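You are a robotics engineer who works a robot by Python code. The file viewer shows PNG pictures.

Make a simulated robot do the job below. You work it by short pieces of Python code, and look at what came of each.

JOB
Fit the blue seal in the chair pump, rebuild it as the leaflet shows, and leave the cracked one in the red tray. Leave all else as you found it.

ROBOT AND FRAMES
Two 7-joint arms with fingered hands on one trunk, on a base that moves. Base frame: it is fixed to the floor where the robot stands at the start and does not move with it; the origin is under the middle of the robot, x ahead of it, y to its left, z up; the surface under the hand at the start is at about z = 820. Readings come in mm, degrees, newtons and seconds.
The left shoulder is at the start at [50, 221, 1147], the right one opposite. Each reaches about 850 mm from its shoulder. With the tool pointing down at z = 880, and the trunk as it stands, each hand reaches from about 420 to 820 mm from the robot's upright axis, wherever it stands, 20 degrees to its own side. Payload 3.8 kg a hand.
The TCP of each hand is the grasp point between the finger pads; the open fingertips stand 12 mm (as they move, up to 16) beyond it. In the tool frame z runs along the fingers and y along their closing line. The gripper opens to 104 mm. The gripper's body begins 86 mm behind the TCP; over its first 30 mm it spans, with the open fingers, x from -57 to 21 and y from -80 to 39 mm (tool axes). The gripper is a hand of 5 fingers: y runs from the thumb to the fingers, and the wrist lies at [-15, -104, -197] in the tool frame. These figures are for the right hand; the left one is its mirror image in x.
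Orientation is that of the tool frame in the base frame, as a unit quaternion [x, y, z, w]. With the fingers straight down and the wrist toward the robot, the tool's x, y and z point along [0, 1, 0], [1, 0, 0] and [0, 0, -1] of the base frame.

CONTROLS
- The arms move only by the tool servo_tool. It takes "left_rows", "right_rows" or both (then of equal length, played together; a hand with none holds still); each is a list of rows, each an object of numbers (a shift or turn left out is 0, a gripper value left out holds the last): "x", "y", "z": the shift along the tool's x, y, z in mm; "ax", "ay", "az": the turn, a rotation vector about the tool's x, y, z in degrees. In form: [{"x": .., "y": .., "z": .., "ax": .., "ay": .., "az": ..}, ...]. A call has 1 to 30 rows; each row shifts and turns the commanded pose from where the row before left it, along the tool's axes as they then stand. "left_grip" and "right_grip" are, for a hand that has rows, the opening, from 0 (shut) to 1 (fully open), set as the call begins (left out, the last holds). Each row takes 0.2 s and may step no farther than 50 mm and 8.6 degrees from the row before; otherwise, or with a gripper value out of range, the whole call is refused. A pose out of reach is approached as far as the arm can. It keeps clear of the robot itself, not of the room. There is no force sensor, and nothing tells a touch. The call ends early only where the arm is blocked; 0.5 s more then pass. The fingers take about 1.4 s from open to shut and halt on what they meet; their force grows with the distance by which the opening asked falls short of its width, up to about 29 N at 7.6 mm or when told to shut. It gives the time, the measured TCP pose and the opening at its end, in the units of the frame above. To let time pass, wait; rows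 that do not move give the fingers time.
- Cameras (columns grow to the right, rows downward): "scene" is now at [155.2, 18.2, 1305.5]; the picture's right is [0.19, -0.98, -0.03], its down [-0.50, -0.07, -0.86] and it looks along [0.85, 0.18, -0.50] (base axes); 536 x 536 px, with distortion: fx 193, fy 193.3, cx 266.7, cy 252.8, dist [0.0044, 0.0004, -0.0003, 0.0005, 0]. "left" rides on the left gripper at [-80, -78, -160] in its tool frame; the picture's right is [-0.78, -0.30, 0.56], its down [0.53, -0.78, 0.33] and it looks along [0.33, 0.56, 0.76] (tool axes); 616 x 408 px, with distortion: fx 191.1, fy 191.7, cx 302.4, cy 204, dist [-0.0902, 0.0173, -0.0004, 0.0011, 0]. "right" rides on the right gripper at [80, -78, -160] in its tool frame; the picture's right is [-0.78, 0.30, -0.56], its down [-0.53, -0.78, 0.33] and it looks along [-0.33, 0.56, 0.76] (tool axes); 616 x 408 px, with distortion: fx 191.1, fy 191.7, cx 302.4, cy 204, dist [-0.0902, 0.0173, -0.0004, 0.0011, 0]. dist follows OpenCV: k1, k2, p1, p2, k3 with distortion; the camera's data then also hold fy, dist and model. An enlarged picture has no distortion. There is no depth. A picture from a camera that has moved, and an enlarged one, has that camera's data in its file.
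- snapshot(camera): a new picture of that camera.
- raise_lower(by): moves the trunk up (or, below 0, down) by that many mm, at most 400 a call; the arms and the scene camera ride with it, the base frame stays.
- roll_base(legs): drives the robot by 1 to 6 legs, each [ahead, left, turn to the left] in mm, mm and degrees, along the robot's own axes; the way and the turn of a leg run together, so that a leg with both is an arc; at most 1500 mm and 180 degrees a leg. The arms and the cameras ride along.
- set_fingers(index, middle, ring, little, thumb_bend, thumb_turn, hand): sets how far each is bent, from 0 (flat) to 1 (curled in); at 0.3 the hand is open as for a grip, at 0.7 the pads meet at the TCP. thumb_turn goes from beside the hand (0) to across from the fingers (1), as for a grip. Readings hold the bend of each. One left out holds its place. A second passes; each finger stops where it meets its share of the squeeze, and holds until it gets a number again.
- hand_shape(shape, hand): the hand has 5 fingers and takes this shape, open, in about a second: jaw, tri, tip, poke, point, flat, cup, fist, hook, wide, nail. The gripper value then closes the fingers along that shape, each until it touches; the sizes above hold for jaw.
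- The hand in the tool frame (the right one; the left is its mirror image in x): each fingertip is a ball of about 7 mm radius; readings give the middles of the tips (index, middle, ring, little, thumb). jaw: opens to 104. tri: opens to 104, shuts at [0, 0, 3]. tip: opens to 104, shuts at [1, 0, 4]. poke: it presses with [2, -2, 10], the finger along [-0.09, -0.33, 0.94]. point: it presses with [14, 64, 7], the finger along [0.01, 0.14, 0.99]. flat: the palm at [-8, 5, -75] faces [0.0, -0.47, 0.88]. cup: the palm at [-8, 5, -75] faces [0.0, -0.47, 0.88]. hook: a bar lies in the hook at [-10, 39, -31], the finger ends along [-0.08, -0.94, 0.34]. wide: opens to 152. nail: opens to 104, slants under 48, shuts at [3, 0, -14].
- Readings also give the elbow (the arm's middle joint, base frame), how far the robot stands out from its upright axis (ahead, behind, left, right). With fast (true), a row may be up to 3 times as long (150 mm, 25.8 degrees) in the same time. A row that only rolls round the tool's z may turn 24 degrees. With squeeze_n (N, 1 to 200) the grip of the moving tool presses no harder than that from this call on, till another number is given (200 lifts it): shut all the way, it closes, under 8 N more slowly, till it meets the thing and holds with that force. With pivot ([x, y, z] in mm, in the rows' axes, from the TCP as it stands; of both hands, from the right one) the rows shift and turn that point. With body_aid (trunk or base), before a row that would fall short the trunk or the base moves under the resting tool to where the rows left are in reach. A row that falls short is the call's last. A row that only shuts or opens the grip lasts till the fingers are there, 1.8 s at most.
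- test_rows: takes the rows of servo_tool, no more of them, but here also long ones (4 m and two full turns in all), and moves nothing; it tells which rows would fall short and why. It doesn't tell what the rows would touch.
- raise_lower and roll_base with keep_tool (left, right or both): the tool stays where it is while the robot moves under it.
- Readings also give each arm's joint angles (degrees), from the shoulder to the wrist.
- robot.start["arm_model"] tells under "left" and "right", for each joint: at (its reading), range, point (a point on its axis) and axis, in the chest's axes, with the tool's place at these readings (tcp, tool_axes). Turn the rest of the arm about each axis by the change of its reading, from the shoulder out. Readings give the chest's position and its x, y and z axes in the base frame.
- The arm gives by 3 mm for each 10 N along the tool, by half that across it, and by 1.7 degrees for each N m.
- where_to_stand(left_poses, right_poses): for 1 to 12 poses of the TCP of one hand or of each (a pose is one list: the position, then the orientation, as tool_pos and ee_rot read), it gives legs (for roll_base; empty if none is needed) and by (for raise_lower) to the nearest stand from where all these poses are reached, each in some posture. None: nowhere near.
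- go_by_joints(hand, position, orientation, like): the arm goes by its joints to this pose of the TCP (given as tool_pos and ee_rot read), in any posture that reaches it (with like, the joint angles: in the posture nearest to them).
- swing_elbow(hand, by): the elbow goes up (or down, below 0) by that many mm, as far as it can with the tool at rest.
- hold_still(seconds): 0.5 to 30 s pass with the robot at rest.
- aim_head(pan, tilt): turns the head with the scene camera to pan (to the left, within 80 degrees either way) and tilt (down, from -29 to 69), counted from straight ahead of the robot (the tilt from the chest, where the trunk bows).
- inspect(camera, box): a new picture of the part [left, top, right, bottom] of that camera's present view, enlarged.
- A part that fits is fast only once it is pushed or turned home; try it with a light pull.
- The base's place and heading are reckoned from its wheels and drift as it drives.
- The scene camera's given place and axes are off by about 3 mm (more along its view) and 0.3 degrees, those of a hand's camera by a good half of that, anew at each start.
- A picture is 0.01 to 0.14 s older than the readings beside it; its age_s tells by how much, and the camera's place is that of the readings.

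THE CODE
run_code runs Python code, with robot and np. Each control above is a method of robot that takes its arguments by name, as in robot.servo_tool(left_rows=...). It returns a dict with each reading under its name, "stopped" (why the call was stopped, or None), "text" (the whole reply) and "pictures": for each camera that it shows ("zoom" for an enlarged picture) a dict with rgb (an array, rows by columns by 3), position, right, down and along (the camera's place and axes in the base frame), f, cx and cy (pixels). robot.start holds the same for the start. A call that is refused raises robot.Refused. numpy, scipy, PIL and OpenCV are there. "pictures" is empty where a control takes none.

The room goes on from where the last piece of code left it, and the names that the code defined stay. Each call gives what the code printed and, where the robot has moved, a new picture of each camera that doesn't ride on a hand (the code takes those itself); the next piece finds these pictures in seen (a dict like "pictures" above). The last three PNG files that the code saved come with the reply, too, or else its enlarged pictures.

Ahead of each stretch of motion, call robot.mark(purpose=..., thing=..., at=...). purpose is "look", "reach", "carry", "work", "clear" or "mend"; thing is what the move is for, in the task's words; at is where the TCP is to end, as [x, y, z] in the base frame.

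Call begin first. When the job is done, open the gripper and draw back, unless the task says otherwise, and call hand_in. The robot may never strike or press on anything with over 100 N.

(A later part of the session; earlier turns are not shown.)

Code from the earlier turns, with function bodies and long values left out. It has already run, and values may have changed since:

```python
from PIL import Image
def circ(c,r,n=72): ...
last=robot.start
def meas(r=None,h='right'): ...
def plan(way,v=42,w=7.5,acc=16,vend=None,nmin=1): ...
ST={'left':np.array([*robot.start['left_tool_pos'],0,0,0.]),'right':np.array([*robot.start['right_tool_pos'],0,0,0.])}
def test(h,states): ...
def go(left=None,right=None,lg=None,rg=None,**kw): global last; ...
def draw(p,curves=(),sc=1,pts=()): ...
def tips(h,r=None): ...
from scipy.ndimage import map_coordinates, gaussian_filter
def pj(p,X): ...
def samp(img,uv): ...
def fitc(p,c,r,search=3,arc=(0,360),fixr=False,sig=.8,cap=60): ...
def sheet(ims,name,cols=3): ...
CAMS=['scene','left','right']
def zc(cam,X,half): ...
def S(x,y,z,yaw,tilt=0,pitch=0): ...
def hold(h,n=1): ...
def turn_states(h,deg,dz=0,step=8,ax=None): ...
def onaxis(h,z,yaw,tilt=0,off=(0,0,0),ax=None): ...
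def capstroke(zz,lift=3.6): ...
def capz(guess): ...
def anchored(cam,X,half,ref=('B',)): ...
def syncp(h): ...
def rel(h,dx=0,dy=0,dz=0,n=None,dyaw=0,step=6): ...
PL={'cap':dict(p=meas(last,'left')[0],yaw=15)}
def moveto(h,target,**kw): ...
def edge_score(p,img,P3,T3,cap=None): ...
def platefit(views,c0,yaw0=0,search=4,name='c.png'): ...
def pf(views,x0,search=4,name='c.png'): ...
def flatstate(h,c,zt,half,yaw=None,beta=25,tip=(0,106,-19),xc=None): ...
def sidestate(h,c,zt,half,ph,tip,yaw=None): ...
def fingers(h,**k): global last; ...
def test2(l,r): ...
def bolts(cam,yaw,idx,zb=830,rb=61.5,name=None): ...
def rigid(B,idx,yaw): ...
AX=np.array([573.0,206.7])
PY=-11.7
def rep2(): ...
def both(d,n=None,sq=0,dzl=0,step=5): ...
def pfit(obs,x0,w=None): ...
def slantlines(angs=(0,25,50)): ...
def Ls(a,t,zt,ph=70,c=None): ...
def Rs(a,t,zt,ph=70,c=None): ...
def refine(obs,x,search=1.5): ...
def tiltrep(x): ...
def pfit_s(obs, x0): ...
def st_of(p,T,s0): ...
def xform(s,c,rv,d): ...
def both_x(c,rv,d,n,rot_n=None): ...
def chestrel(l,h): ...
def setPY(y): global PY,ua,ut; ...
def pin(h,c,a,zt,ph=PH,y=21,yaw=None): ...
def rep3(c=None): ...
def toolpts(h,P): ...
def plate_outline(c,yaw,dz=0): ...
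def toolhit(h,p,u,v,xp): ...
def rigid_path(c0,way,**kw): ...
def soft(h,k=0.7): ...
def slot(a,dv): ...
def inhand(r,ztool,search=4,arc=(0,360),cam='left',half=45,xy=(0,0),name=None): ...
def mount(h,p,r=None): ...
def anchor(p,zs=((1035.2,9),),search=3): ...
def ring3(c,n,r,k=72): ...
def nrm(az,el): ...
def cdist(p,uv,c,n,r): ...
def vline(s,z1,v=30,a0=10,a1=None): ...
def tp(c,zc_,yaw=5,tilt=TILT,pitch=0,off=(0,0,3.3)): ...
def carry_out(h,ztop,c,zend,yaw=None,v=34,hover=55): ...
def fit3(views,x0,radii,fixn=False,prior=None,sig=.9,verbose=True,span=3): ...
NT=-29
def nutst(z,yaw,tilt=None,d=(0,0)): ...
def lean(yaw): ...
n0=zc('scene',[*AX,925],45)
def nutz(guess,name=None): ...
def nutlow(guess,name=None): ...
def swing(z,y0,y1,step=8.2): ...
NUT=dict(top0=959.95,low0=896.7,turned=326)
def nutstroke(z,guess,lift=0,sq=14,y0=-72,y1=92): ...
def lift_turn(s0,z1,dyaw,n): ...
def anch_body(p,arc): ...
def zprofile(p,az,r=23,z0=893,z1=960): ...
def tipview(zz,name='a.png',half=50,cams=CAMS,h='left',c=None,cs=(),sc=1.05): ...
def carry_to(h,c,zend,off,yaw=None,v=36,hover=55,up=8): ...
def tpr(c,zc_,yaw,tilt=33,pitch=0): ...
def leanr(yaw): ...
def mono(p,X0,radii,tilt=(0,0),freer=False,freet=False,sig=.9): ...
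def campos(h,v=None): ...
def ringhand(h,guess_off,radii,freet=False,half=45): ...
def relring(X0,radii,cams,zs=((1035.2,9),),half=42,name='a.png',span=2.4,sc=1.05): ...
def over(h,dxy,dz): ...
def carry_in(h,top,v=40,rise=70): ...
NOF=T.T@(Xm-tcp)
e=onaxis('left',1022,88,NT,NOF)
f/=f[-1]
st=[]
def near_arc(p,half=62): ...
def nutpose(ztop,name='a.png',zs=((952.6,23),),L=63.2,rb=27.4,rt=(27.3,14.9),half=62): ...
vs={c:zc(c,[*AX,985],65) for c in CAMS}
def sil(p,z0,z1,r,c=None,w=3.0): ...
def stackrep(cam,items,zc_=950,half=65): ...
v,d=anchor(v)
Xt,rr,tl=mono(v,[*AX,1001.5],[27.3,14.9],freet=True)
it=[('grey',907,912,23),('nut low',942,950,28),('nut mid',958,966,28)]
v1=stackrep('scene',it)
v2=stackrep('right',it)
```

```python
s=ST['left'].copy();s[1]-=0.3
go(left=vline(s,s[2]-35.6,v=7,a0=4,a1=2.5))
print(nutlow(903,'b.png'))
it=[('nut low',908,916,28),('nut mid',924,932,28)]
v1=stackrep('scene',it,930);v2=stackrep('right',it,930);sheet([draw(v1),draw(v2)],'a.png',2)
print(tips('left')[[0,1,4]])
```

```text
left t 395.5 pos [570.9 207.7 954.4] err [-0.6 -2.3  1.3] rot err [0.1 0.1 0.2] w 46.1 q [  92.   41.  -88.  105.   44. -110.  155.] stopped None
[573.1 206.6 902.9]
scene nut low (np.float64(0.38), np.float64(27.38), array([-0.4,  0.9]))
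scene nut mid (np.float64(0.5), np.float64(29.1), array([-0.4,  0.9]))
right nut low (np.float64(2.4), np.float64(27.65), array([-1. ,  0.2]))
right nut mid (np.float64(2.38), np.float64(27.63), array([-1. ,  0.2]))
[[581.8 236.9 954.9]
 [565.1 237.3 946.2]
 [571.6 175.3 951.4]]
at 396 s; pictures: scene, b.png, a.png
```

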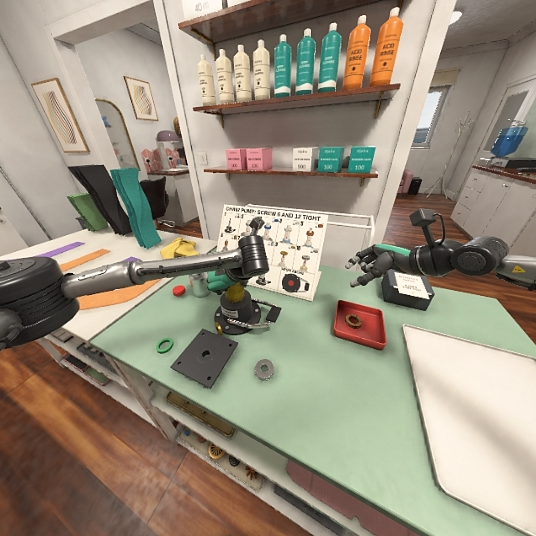

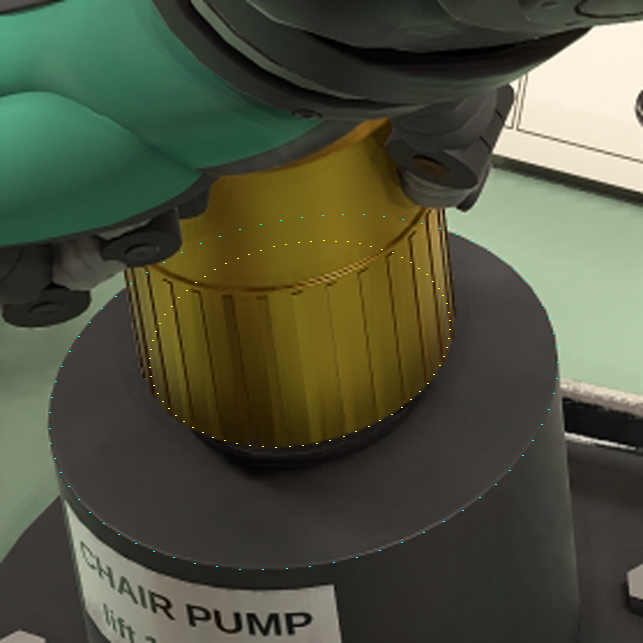

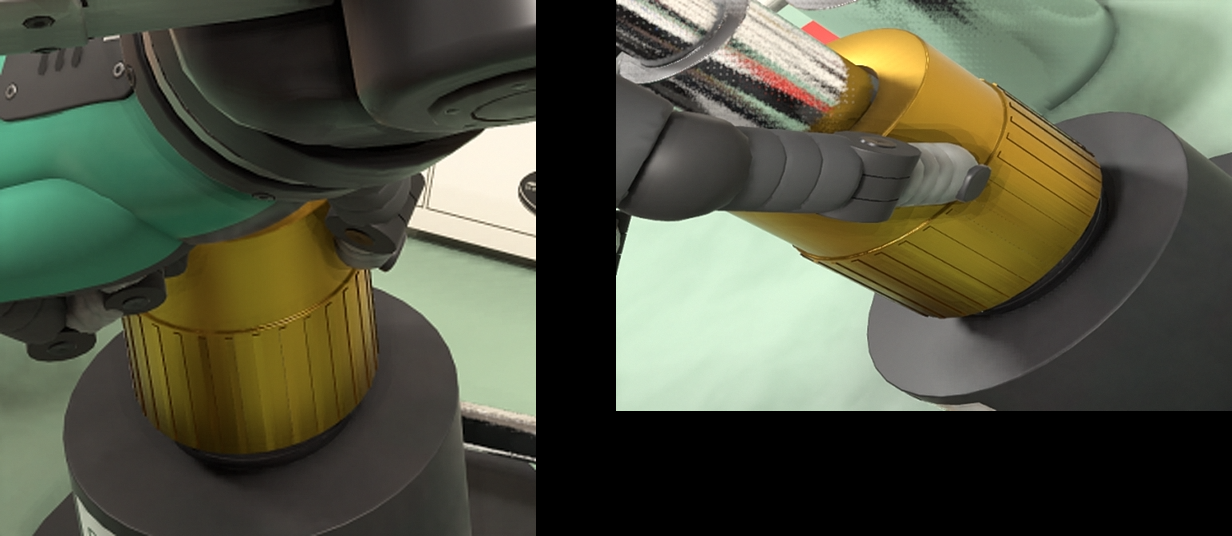

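```python
ST['left'][:3]+=[-0.2,-1.7,0]
robot.mark(purpose='work',thing='screw gland nut (part 6) tight',at=[574.6,207.2,950])
st=turn_states('left',-160,-1.6,step=8.2);print(test('left',st))
go(left=st)
NUT['in']=160
print(nutlow(902,'b.png'),nutz(965))
t=tips('left')[[0,1,4]];print(t[:,2],np.linalg.norm(t[:,:2]-AX,axis=1))
```

```text
every row is in reach
left t 400.3 pos [576.6 206.7 953.6] err [1.4 0.9 2.1] rot err [-0.3 -0.1  0.1] w 46.2 q [ 92.  30. -80.  36. 126. -96. -54.] stopped None
[573.  206.6 901.9] (array([573. , 206.7, 965.1]), array([-0.9, -0.3,  0. ]))
[953.9 945.5 950.8] [31.9 32.2 32. ]
at 400 s; pictures: scene, b.png
```

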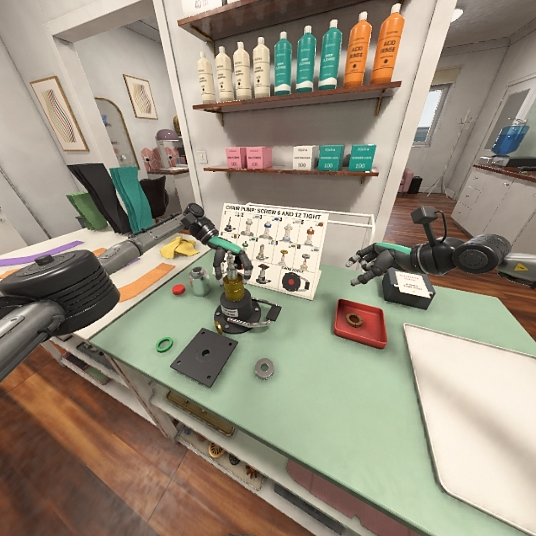

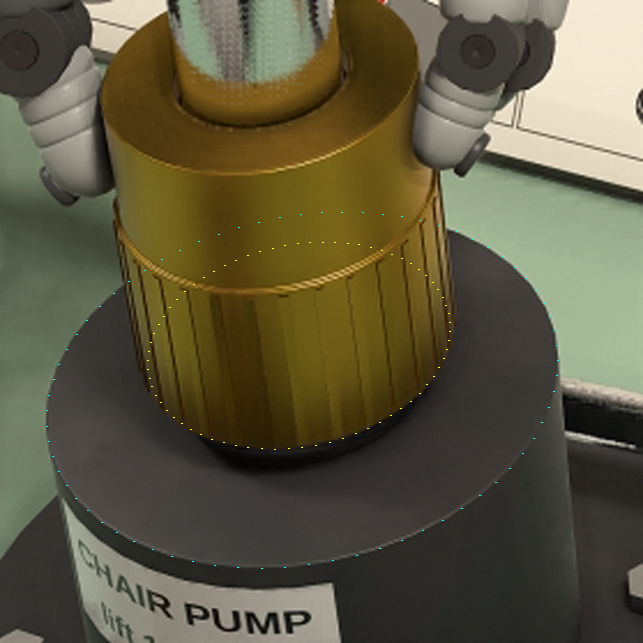

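```python
def nutin(z,deg=162,sq=14,y0=90,dz=-1.0):
    p,_=meas(last,'left');ST['left'][2]+=0.6*(p[2]-ST['left'][2])
    go(left=hold('left',2)+swing(z,ST['left'][3],y0),lg=0.66)
    e=(meas(last,'left')[0]+campos('left'))/2-ST['left'][:3];ST['left'][:3]+=0.6*e
    go(left=[nutst(z,y0)]*3,lg=0,squeeze_n=sq)
    if deg:
        go(left=turn_states('left',-deg,dz,step=8.2));NUT['in']+=deg
    t=tips('left')[[0,1,4]];print(t[:,2],np.linalg.norm(t[:,:2]-AX,axis=1))
print(test('left',swing(949,-72,90)))
lo=901.9
for k in range(5):
    nutin(lo+47.5)
    lo2=nutlow(lo-0.9,'b.png')[2];print('IN',NUT['in'],lo2,nutz(lo2+63.2)[0][2])
    if abs(lo-0.9-lo2)>0.4: break
    lo=lo2
```

```text
every row is in reach
left t 406.2 pos [569.1 206.4 950.3] err [-2.2 -0.3 -2.2] rot err [-0.1 -0.3  0.1] w 68.0 q [  93.   40.  -90.  104.   45. -110.  158.] stopped None
left t 407.4 pos [571.4 206.9 952.6] err [0.1 0.2 0.1] rot err [-0.1 -0.1 -0. ] w 48.6 q [  93.   40.  -90.  104.   45. -110.  157.] stopped None
left t 412.1 pos [576.4 207.1 950.4] err [ 1.8 -0.1 -1.1] rot err [-0.5 -0.2  0.2] w 46.4 q [ 92.  30. -81.  35. 127. -96. -55.] stopped None
[951.1 942.8 947.3] [31.8 32.1 32.3]
IN 322 901.02 964.17
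left t 417.9 pos [573.1 207.8 949.9] err [ 1.8  1.1 -1.7] rot err [-0.2 -0.1  0.2] w 69.8 q [  96.   40.  -92.  104.   47. -109.  158.] stopped None
left t 419.0 pos [572.4 208.6 950.5] err [ 1.1  1.9 -1.1] rot err [ 0.   0.1 -0.1] w 50.4 q [  96.   40.  -92.  104.   47. -109.  158.] stopped None
left t 423.6 pos [575.5 205.8 950.5] err [ 0.9 -1.4 -0.1] rot err [-0.3 -0.2  0.2] w 46.1 q [ 92.  30. -82.  37. 128. -95. -54.] stopped None
[951.9 943.2 947.6] [31.9 33.4 30.8]
IN 484 900.12 963.37
left t 429.6 pos [571.5 205.7 947.8] err [ 0.2 -1.  -2.9] rot err [-0.1  0.   0.3] w 68.1 q [  97.   39.  -94.  103.   48. -109.  159.] stopped None
left t 430.7 pos [571.9 208.4 950.2] err [ 0.6  1.7 -0.5] rot err [-0.1  0.   0.2] w 50.7 q [  97.   40.  -94.  104.   48. -108.  159.] stopped None
left t 435.4 pos [575.5 205.2 949.1] err [ 0.9 -2.  -0.6] rot err [-0.6 -0.   0.1] w 46.2 q [ 92.  30. -82.  35. 128. -96. -55.] stopped None
[950.1 941.1 945. ] [33.3 33.1 31.1]
IN 646 899.21 962.33
left t 441.3 pos [570.7 206.9 948.1] err [-0.6  0.2 -1.7] rot err [ 0.1 -0.2  0.4] w 70.5 q [ 100.   39.  -97.  104.   50. -108.  161.] stopped None
left t 443.2 pos [572.7 207.  949.6] err [ 1.4  0.3 -0.2] rot err [ 0.  -0.1  0.4] w 47.0 q [ 100.   39.  -97.  103.   50. -107.  160.] stopped None
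left t 447.8 pos [576.8 203.8 948.7] err [ 2.2 -3.4 -0.1] rot err [-0.6 -0.1  0.4] w 46.4 q [ 92.  30. -84.  35. 130. -95. -56.] stopped None
[950.  941.6 945.6] [34.  33.7 30. ]
IN 808 898.33 961.5
left t 453.7 pos [572.6 205.5 948.6] err [ 1.3 -1.2 -0.3] rot err [ 0.1 -0.3  0.4] w 69.4 q [ 101.   39.  -99.  103.   51. -106.  162.] stopped None
left t 455.6 pos [570.7 207.2 947.6] err [-0.6  0.5 -1.3] rot err [ 0.  -0.2  0.4] w 47.0 q [ 101.   39.  -99.  104.   51. -106.  162.] stopped None
left t 460.4 pos [575.8 205.9 946.4] err [ 1.2 -1.3 -1.5] rot err [-0.5 -0.2  0.2] w 45.9 q [ 94.  30. -87.  36. 133. -94. -56.] stopped None
[946.7 938.  943.2] [32.2 32.1 31.5]
IN 970 897.43 960.58
at 460 s; pictures: scene, b.png
```

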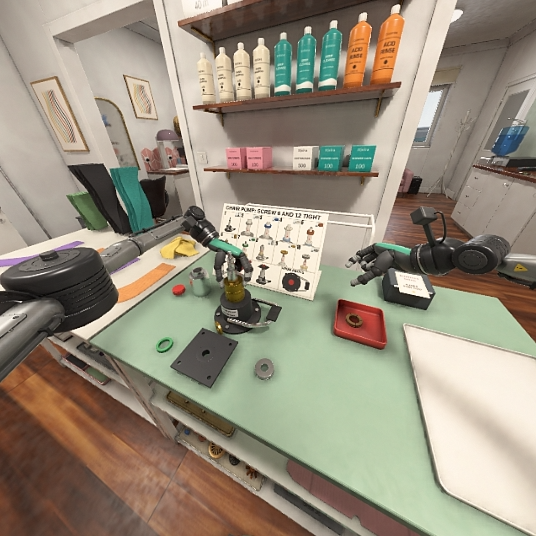

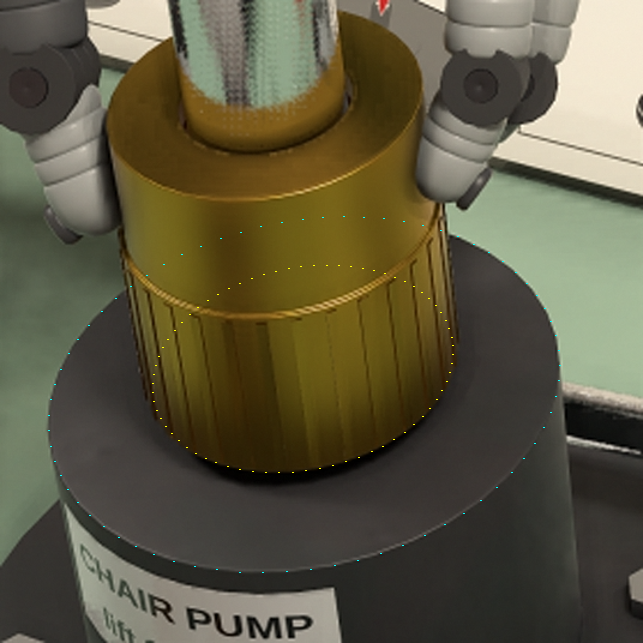

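```python
def knurl(z0=905,z1=925,r=27.9,cam='scene',half=40):
    p=zc(cam,[*AX,905],60)
    c0,_,_=fitc(p,[*AX,893],47,search=3,fixr=True,arc=(60,330));p=dict(p);p['position']=p['position']-(c0-[*AX,893])
    a0=np.degrees(np.arctan2(*(p['position'][:2]-AX)[::-1]));az=np.arange(-60,60,.2)+a0
    img=p['rgb'].astype(float).mean(2)[...,None];col=0
    for zz in np.linspace(z0,z1,30):
        col=col+samp(img,pj(p,np.c_[AX[0]+r*np.cos(np.radians(az)),AX[1]+r*np.sin(np.radians(az)),np.full_like(az,zz)]))[:,0]
    col=np.log(col+1);return az,col-gaussian_filter(col,10)
def kphase(k,N):
    az,c=k;zc_=np.sum(c*np.hanning(len(c))*np.exp(1j*np.radians(az*N)));return np.degrees(np.angle(zc_))/N,abs(zc_)
def pumpyaw():
    B=bolts('scene',PY,[2,3,5]);x,f=rigid(B,[2,3,5],PY);return x.round(2)
print('pump',pumpyaw())
nutin(944.8,deg=98,sq=29,dz=-0.6)
K=[knurl()];print('pump',pumpyaw(),nutlow(897))
for N in (12,14,15,16,18,20,24,28,30,32,36,40,48): print(N,np.round(kphase(K[0],N),1),end=' ')
import matplotlib;matplotlib.use('Agg')
```

```text
pump [573.5 207.5 -11.7  62.4]
left t 466.2 pos [571.1 205.2 945.5] err [-0.2 -1.5 -2.4] rot err [-0.1 -0.4  0.3] w 69.7 q [ 102.   39. -101.  104.   52. -106.  162.] stopped None
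left t 467.3 pos [570.8 207.6 947.1] err [-0.5  0.9 -0.8] rot err [-0.1 -0.3  0.3] w 51.8 q [ 102.   39. -101.  104.   52. -105.  162.] stopped None
left t 470.2 pos [574.8 209.  946.9] err [ 1.6  0.6 -0.4] rot err [ 0.1 -0.3  0.5] w 40.7 q [ 103.   66. -103.   99.  101.  -36.   29.] stopped None
[947.9 938.8 944.4] [31.4 32.3 30.8]
Traceback (most recent call last):
  File "code144", line 15, in <module>
    K=[knurl()];print('pump',pumpyaw(),nutlow(897))
       ~~~~~^^
  File "code144", line 7, in knurl
    col=col+samp(img,pj(p,np.c_[AX[0]+r*np.cos(np.radians(az)),AX[1]+r*np.sin(np.radians(az)),np.full_like(az,zz)]))[:,0]
            ~~~~^^^^^^^^^^^^^^^^^^^^^^^^^^^^^^^^^^^^^^^^^^^^^^^^^^^^^^^^^^^^^^^^^^^^^^^^^^^^^^^^^^^^^^^^^^^^^^^^^^^^
  File "code15", line 11, in samp
    def samp(img,uv): return np.stack([map_coordinates(img[...,k],[uv[...,1],uv[...,0]],order=1,mode='nearest') for k in range(3)],-1)
                                                       ~~~^^^^^^^
IndexError: index 1 is out of bounds for axis 2 with size 1
at 470 s; pictures: scene, 1244_zoom.png, 1250_zoom.png
```

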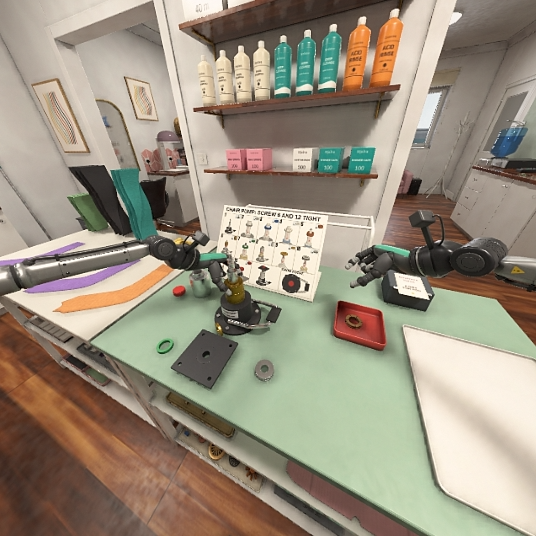

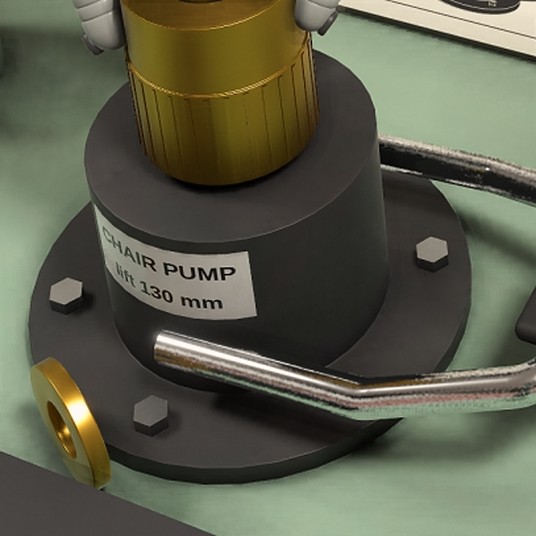

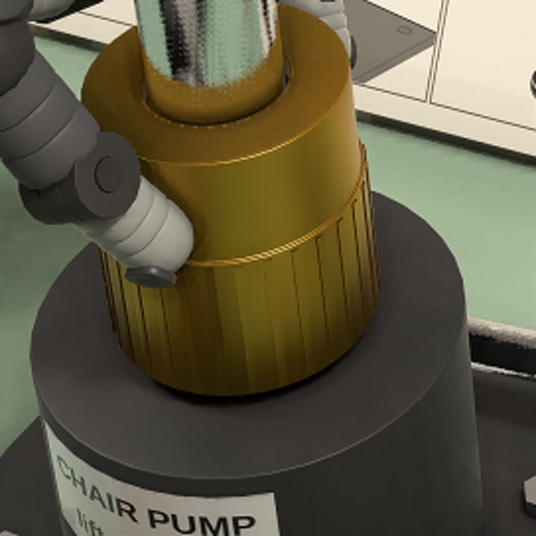

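```python
def knurl(z0=902,z1=922,r=27.9,cam='scene',span=60):
    p=zc(cam,[*AX,905],60)
    c0,_,_=fitc(p,[*AX,893],47,search=3,fixr=True,arc=(60,330));p=dict(p);p['position']=p['position']-(c0-[*AX,893])
    a0=np.degrees(np.arctan2(*(p['position'][:2]-AX)[::-1]));az=np.arange(-span,span,.2)+a0
    img=p['rgb'].astype(float);rows=[]
    for zz in np.linspace(z0,z1,30):
        rows.append(samp(img,pj(p,np.c_[AX[0]+r*np.cos(np.radians(az)),AX[1]+r*np.sin(np.radians(az)),np.full_like(az,zz)])))
    rows=np.array(rows);col=np.log(rows.mean((0,2))+1);return az,col-gaussian_filter(col,10),rows
def kphase(k,N):
    az,c=k[:2];zc_=np.sum(c*np.hanning(len(c))*np.exp(1j*np.radians(az*N)));return np.degrees(np.angle(zc_))/N,abs(zc_)
K=[knurl()];print('pump',pumpyaw(),nutlow(897))
for N in range(12,50,2): print(N,np.round(kphase(K[0],N),1),end=' ')
def kshow(K,name='a.png'): Image.fromarray(np.clip(np.vstack([k[2] for k in K])*1.8,0,255).astype('uint8')).resize((1800,90*len(K))).save(name)
kshow(K)
```

```text
pump [573.5 207.5 -11.7  62.4] [573.  206.7 896.9]
12 [-7.   0.6] 14 [-2.8  0.4] 16 [-0.3  0.4] 18 [0.3 0.3] 20 [-0.9  0.3] 22 [3.  0.3] 24 [7.4 0.9] 26 [-4.9  1.3] 28 [-2.   0.6] 30 [2.3 0.5] 32 [2.2 0.7] 34 [2.8 1.3] 36 [4.1 1.5] 38 [-4.3  1.2] 40 [-3.4  1. ] 42 [-2.6  1.1] 44 [-1.5  1.3] 46 [-0.9  1.5] 48 [-0.8  1.5]
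at 470 s; pictures: a.png
```

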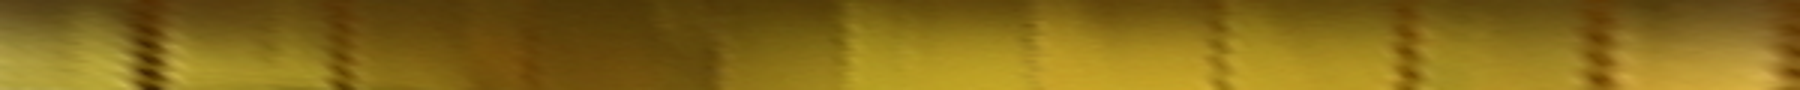

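```python
def kshift(a,b,lo=360,hi=570):
    best=max((np.dot(a[1][lo:hi],b[1][lo-s:hi-s]),s) for s in range(-10,45));return best[1]*.2
for k in range(9):
    go(left=turn_states('left',-6,-0.03,step=6)[-1:]);NUT['in']+=6
    K.append(knurl());sh=kshift(K[-2],K[-1]);py=pumpyaw()
    print('IN',NUT['in'],'knurl moved',sh,'pump',py,'low',nutlow(896.8)[2])
    if sh<2.0 or abs(py[2]+11.7)>0.8: break
kshow(K)
```

```text
left t 470.8 pos [575.  209.  946.8] err [ 1.6  0.7 -0.4] rot err [ 0.  -0.4  0.5] w 40.7 q [ 101.   65. -100.   95.  110.  -39.   16.] stopped None
IN 1074 knurl moved 5.6000000000000005 pump [573.5 207.5 -11.8  62.5] low 896.86
left t 471.4 pos [575.3 208.9 946.8] err [ 1.7  0.6 -0.4] rot err [-0.2 -0.   0.6] w 40.5 q [ 98.  63. -97.  90. 117. -43.   5.] stopped None
IN 1080 knurl moved 4.800000000000001 pump [573.7 207.4 -11.8  62.5] low 896.84
left t 472.1 pos [575.2 209.2 946.3] err [ 1.5  1.  -0.9] rot err [-0.3 -0.4  0.7] w 40.4 q [ 96.  61. -95.  86. 122. -48.  -5.] stopped None
IN 1086 knurl moved 6.4 pump [573.6 207.6 -11.8  62.5] low 896.81
left t 472.6 pos [575.6 209.  946.2] err [ 1.7  0.9 -0.9] rot err [-0.1 -0.2  0.7] w 40.2 q [ 95.  58. -92.  81. 125. -53. -13.] stopped None
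IN 1092 knurl moved 6.2 pump [573.5 207.6 -11.8  62.4] low 896.78
left t 473.4 pos [576.3 207.  945.6] err [ 2.3 -1.  -1.5] rot err [-0.3 -0.4  1.2] w 40.2 q [ 96.  56. -94.  76. 130. -57. -20.] stopped None
IN 1098 knurl moved 0.0 pump [573.7 207.5 -11.7  62.5] low 896.79
at 473 s; pictures: scene, a.png
```

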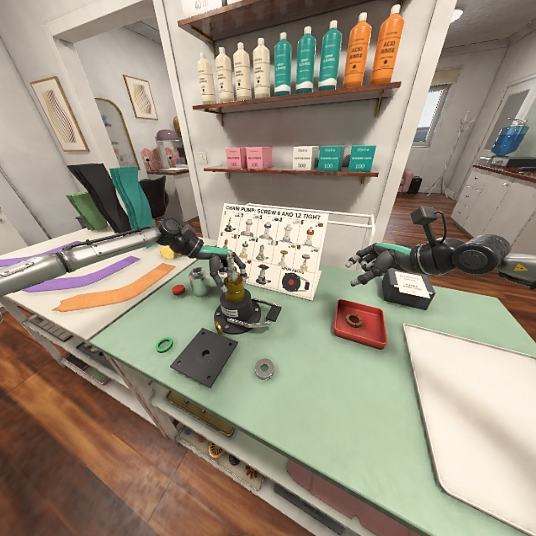

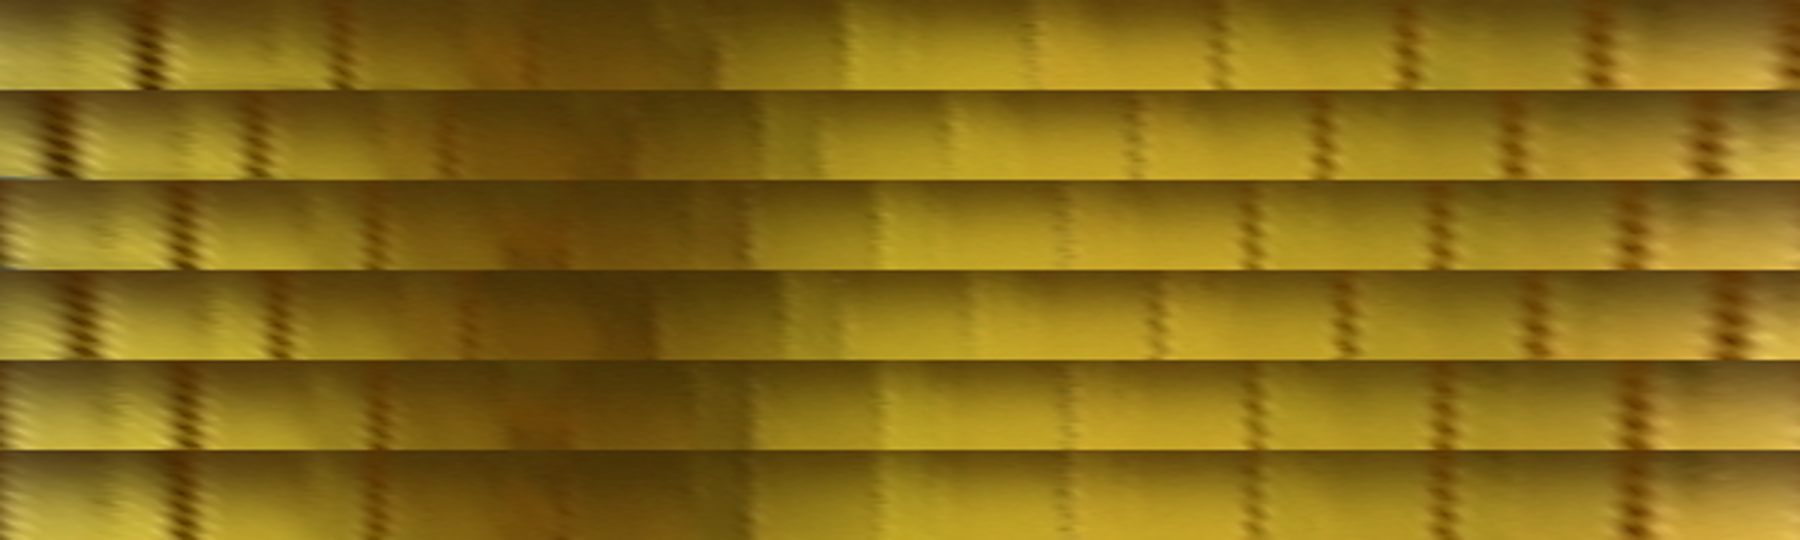

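```python
go(left=turn_states('left',-8,0,step=8)[-1:])
K.append(knurl());print('knurl moved',kshift(K[-2],K[-1]),'pump',pumpyaw())
def knurl_of(p,z0=902,z1=922,r=27.9):
    p,d=anchor(p,((959.9,27.3),))
    az=K[0][0];img=p['rgb'].astype(float)
    rows=np.array([samp(img,pj(p,np.c_[AX[0]+r*np.cos(np.radians(az)),AX[1]+r*np.sin(np.radians(az)),np.full_like(az,zz)])) for zz in np.linspace(z0,z1,30)])
    return az,None,rows
now=zc('scene',[*AX,925],45)
kshow([knurl_of(n0),knurl_of(now)],'b.png')
def low_of(p):
    c0,_,_=fitc(p,[*AX,893],47,search=3,fixr=True,arc=(60,330));p=dict(p);p['position']=p['position']-(c0-[*AX,893])
    c,r,s=fitc(p,[*AX,897],27.6,search=3,fixr=True,arc=(150,260));o=p['position'];w=c-o;t=((AX-o[:2])@w[:2])/(w[:2]@w[:2]);return (o+t*w)[2]
print('before',low_of(n0),'now',low_of(now),nutz(959.9))
sheet([draw(n0),draw(now)],'a.png',2)
```

```text
left t 474.0 pos [577.6 208.1 946.5] err [ 3.4  0.2 -0.6] rot err [-0.1 -0.   1.5] w 39.4 q [ 95.  51. -92.  68. 133. -66. -28.] stopped None
knurl moved 0.0 pump [573.5 207.5 -11.8  62.4]
before 896.7974565496959 now 896.8258414971588 (array([572.9, 207. , 959.3]), array([-1.1, -0.5,  0. ]))
at 474 s; pictures: scene, b.png, a.png
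```

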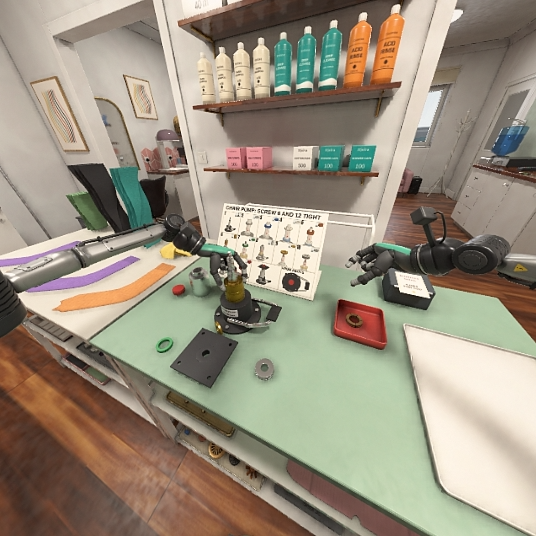

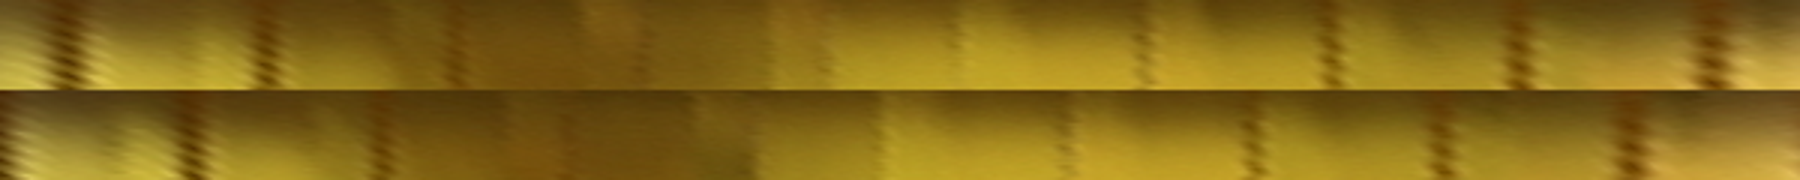

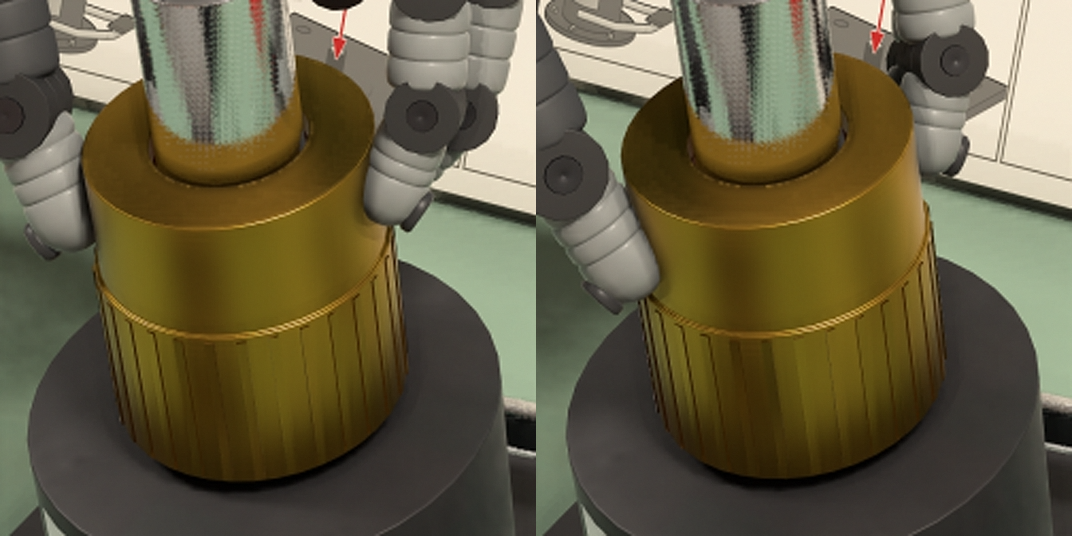

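```python
robot.mark(purpose='clear',thing='gland nut (part 6)',at=[605,255,965])
go(left=hold('left',3),lg=0.68)
e=(meas(last,'left')[0]+campos('left'))/2-ST['left'][:3];print(e);ST['left'][:3]+=0.7*e
gc=PL['green']['c'];g=S(gc[0]+1.5,gc[1],846,0,0)
robot.mark(purpose='reach',thing='green wiper ring (part 7)',at=[432,373,831])
s0=ST['left'].copy();m=s0.copy();m[:2]+=62*lean(-36);m[2]+=14;m[3]=-32
m1=S(540,335,960,-14,-16);m2=g.copy();m2[2]+=50;m2[4]=-2
st=plan([s0,m,m1,m2,g],v=38,acc=14,vend=8);print(test('left',st),len(st))
go(left=st[:5],lg=0.68) if False else None
go(left=st,lg=0.68)
Xm,tcp=ringhand('left',gc-g[:3],[21,14.8])
V=tipview(830,half=50,c=Xm,cams=('scene','left'),cs=[circ(Xm,21)],sc=1.2)
print(tips('left')[[0,1,4]]-meas(last,'left')[0])
```

```text
left t 475.7 pos [575.4 206.7 945.8] err [ 1.2 -1.2 -1.3] rot err [0.  0.  0.2] w 70.9 q [ 95.  50. -92.  68. 133. -67. -30.] stopped None
[ 0.2 -1.7 -1.2]
every row is in reach 13
left t 478.7 pos [431.1 376.1 846.5] err [-1.3  3.   0.5] rot err [0.  0.2 0.3] w 70.2 q [  94.   98. -105.  125.   54.  -43.   42.] stopped None
camTCP [429.7 377.1 846.3] cmd err [-2.7  4.   0.3] ring [431.5 374.9 826.9] ring-TCP [  1.8  -2.2 -19.3] tilt [0. 0.]
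[[ 41.5  -9.2  -3.7]
 [ 43.3   9.3  -4.4]
 [-43.1   0.3  -3.1]]
at 479 s; pictures: scene, a.png
```

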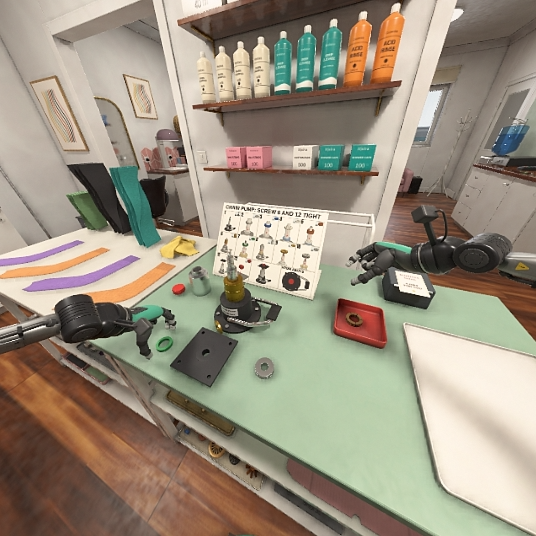

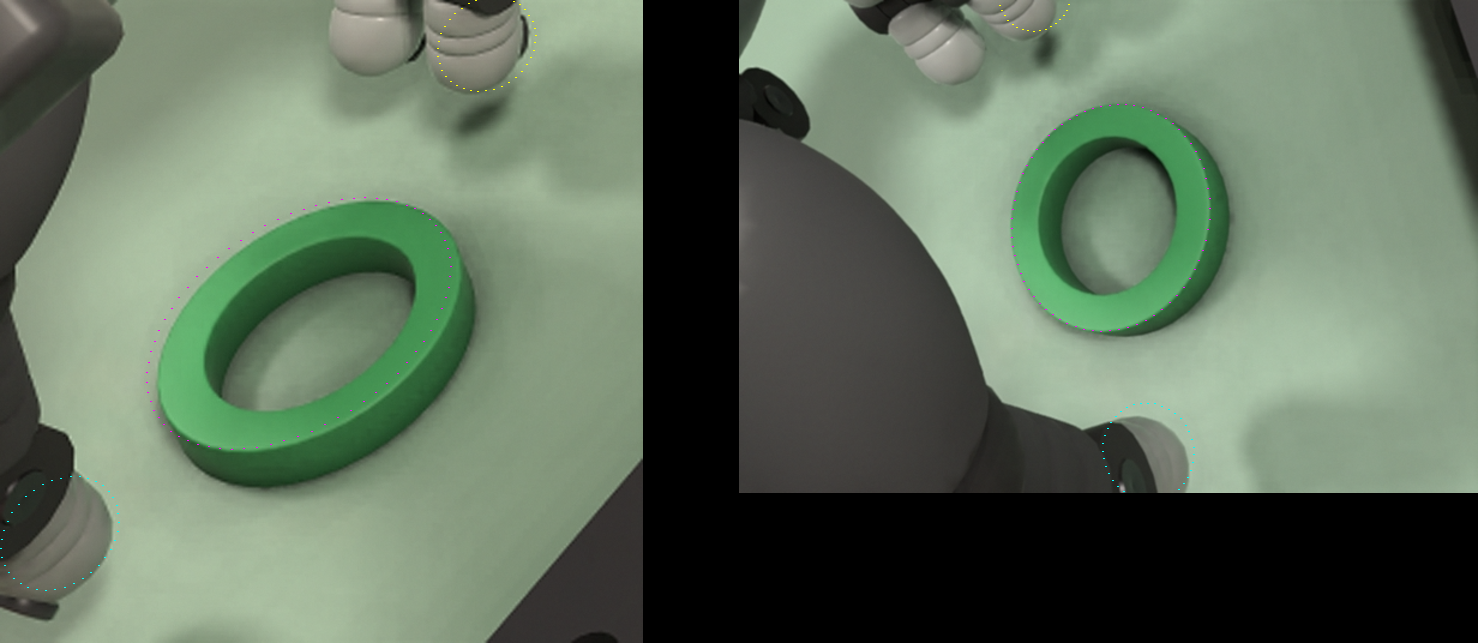

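```python
d=np.array([3.2,-2.3,-16.0,0,0,0]);s0=ST['left'].copy()
st=[s0+d*np.array([min(1,k*1.6),min(1,k*1.6),k,0,0,0]) for k in (.3,.62,.85,1)]
go(left=st,lg=0.52)
Xm,tcp=ringhand('left',[-1.5,0,-3.5],[21,14.8])
V=tipview(825,half=42,c=Xm,cams=('scene','left'),cs=[circ(Xm,21)],sc=1.5)
print(tips('left')[[0,1,4]]-meas(last,'left')[0])
```

```text
left t 480.0 pos [434.1 371.8 830.7] err [-1.5  1.   0.7] rot err [ 0.  -0.2  0.2] w 52.0 q [  92.   96. -106.  124.   51.  -42.   46.] stopped None
camTCP [433.8 371.1 831.4] cmd err [-1.8  0.3  1.4] ring [431.  372.5 826.5] ring-TCP [-2.8  1.4 -4.9] tilt [0. 0.]
[[ 34.1  -8.9  -4.4]
 [ 32.5   9.6  -3.9]
 [-33.5  -0.2  -2.9]]
at 480 s; pictures: scene, a.png
```

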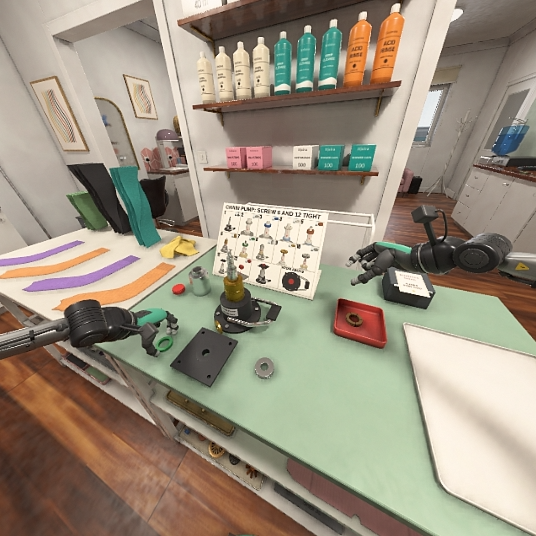

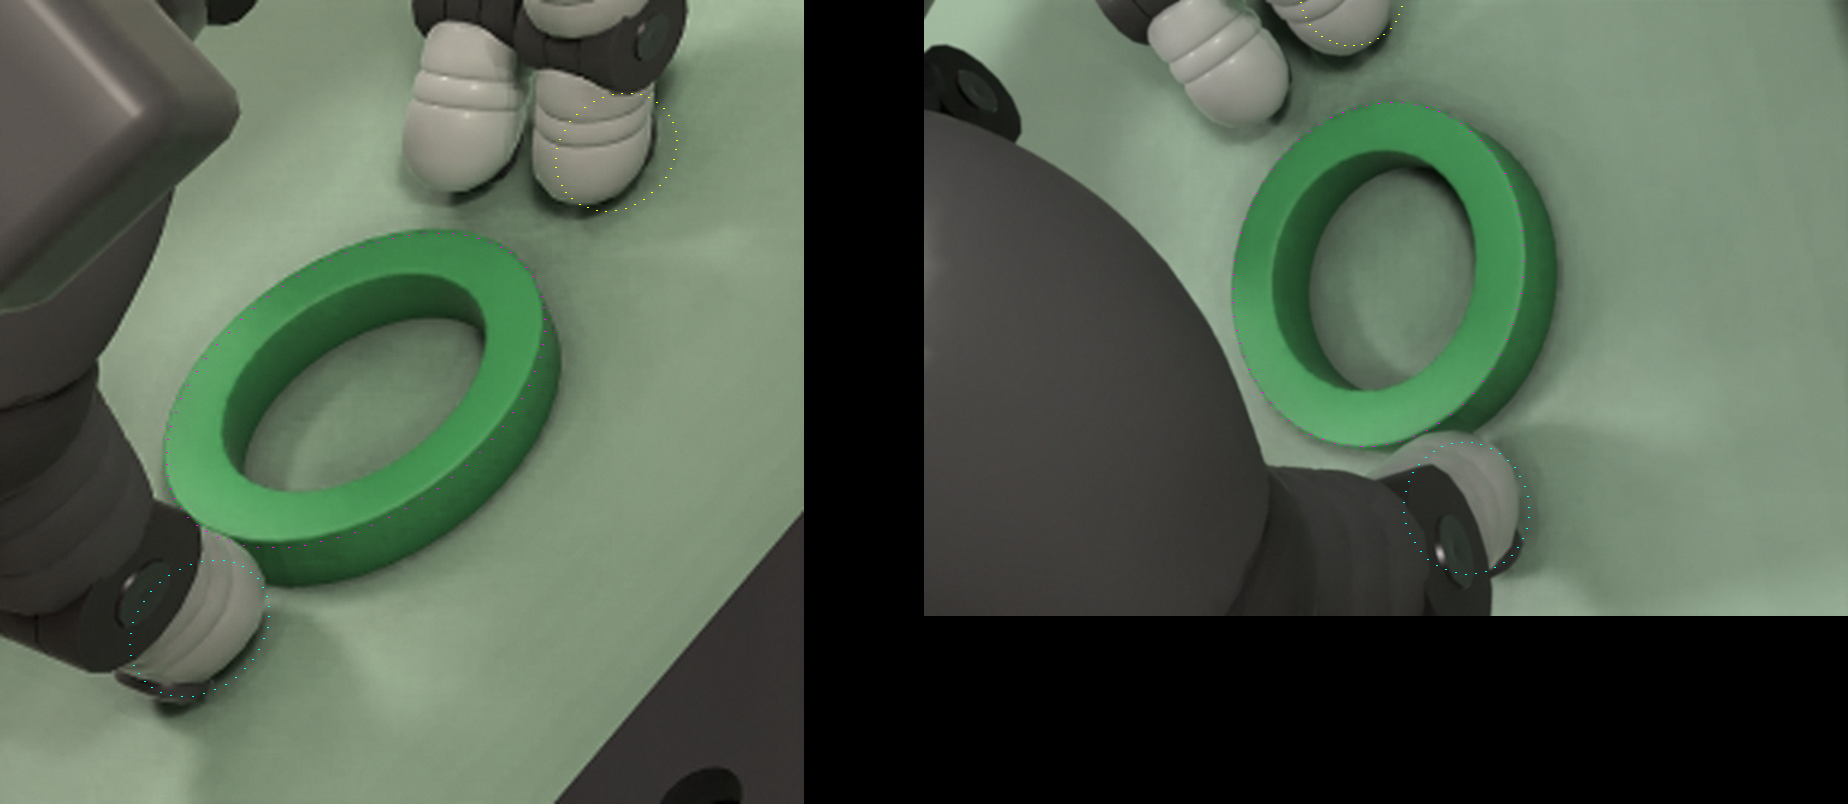

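```python
s=ST['left']+[-0.8,0.6,0,0,0,0]
go(left=[s]*5,lg=0,squeeze_n=6)
Xm,tcp=ringhand('left',[-2,0.5,-4.9],[21,14.8],freet=True)
V=tipview(825,half=42,c=Xm,cams=('scene','left'),cs=[circ(Xm,21)],sc=1.5)
print(tips('left')[[0,1,4]]-meas(last,'left')[0])
```

```text
left t 481.7 pos [434.5 372.7 832.2] err [-0.3  1.3  2.2] rot err [-0.2  0.   0.2] w 32.5 q [  92.   96. -106.  124.   51.  -42.   45.] stopped None
camTCP [432.9 371.1 831.5] cmd err [-1.9 -0.3  1.5] ring [430.6 372.6 825.8] ring-TCP [-2.2  1.5 -5.6] tilt [0.8 0.3]
[[ 22.5  -8.7  -3.5]
 [ 21.8   9.   -4.1]
 [-29.   -0.   -2.9]]
at 482 s; pictures: scene, a.png
```

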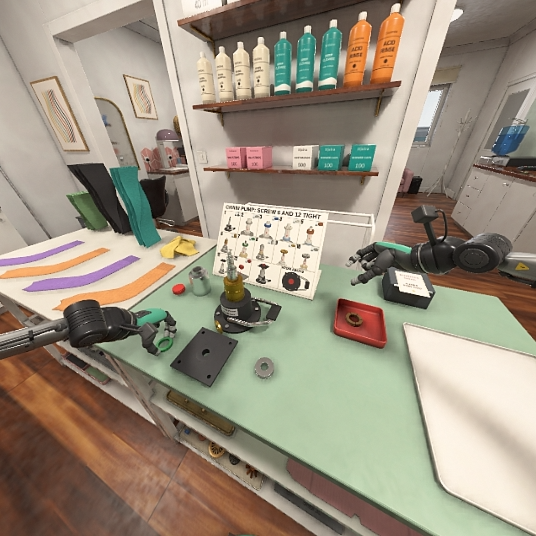

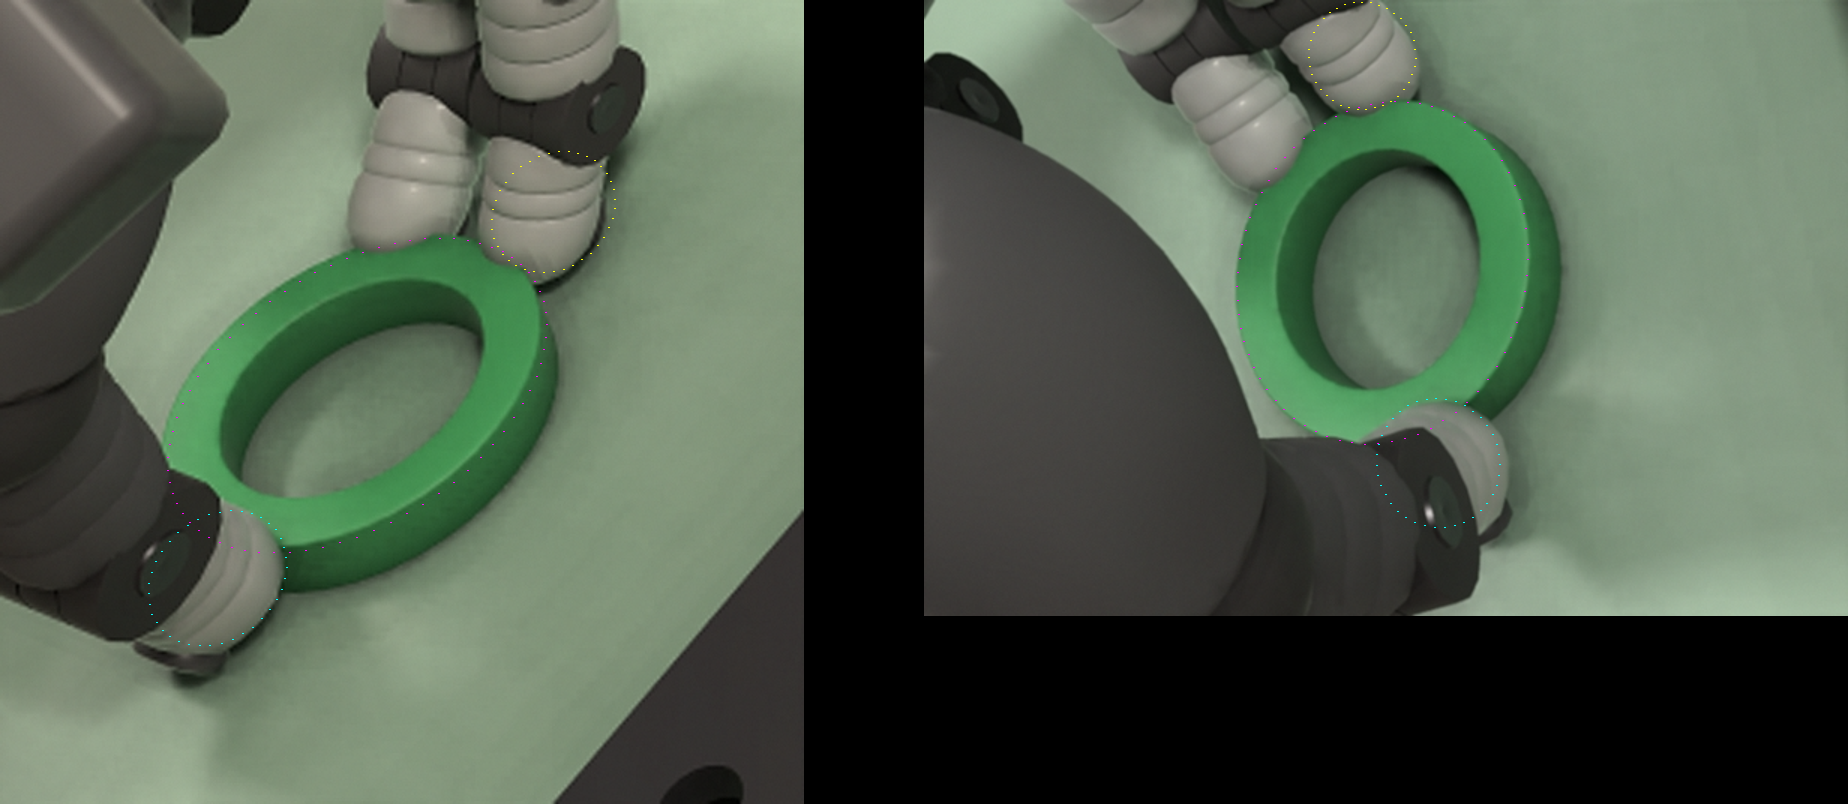

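```python
robot.mark(purpose='carry',thing='green wiper ring (part 7)',at=[575,206,992])
go(left=rel('left',dz=9,n=2))
Xm,tcp=ringhand('left',[-2.2,1.5,-5.6],[21,14.8],freet=True);v1=zc('left',Xm,35);print(last['left_gripper_width'])
V=tipview(832,half=42,c=Xm,cams=('scene','left'),cs=[circ(Xm,21)],sc=1.5)
```

```text
left t 482.5 pos [433.1 374.5 838.7] err [-1.7  3.1 -0.3] rot err [0.  0.  0.3] w 33.7 q [  93.   97. -106.  124.   52.  -42.   44.] stopped None
camTCP [432.6 372.6 838.8] cmd err [-2.2  1.2 -0.2] ring [429.9 373.6 833. ] ring-TCP [-2.8  0.9 -5.8] tilt [-0.9  0.7]
33.7
at 483 s; pictures: scene, a.png
```

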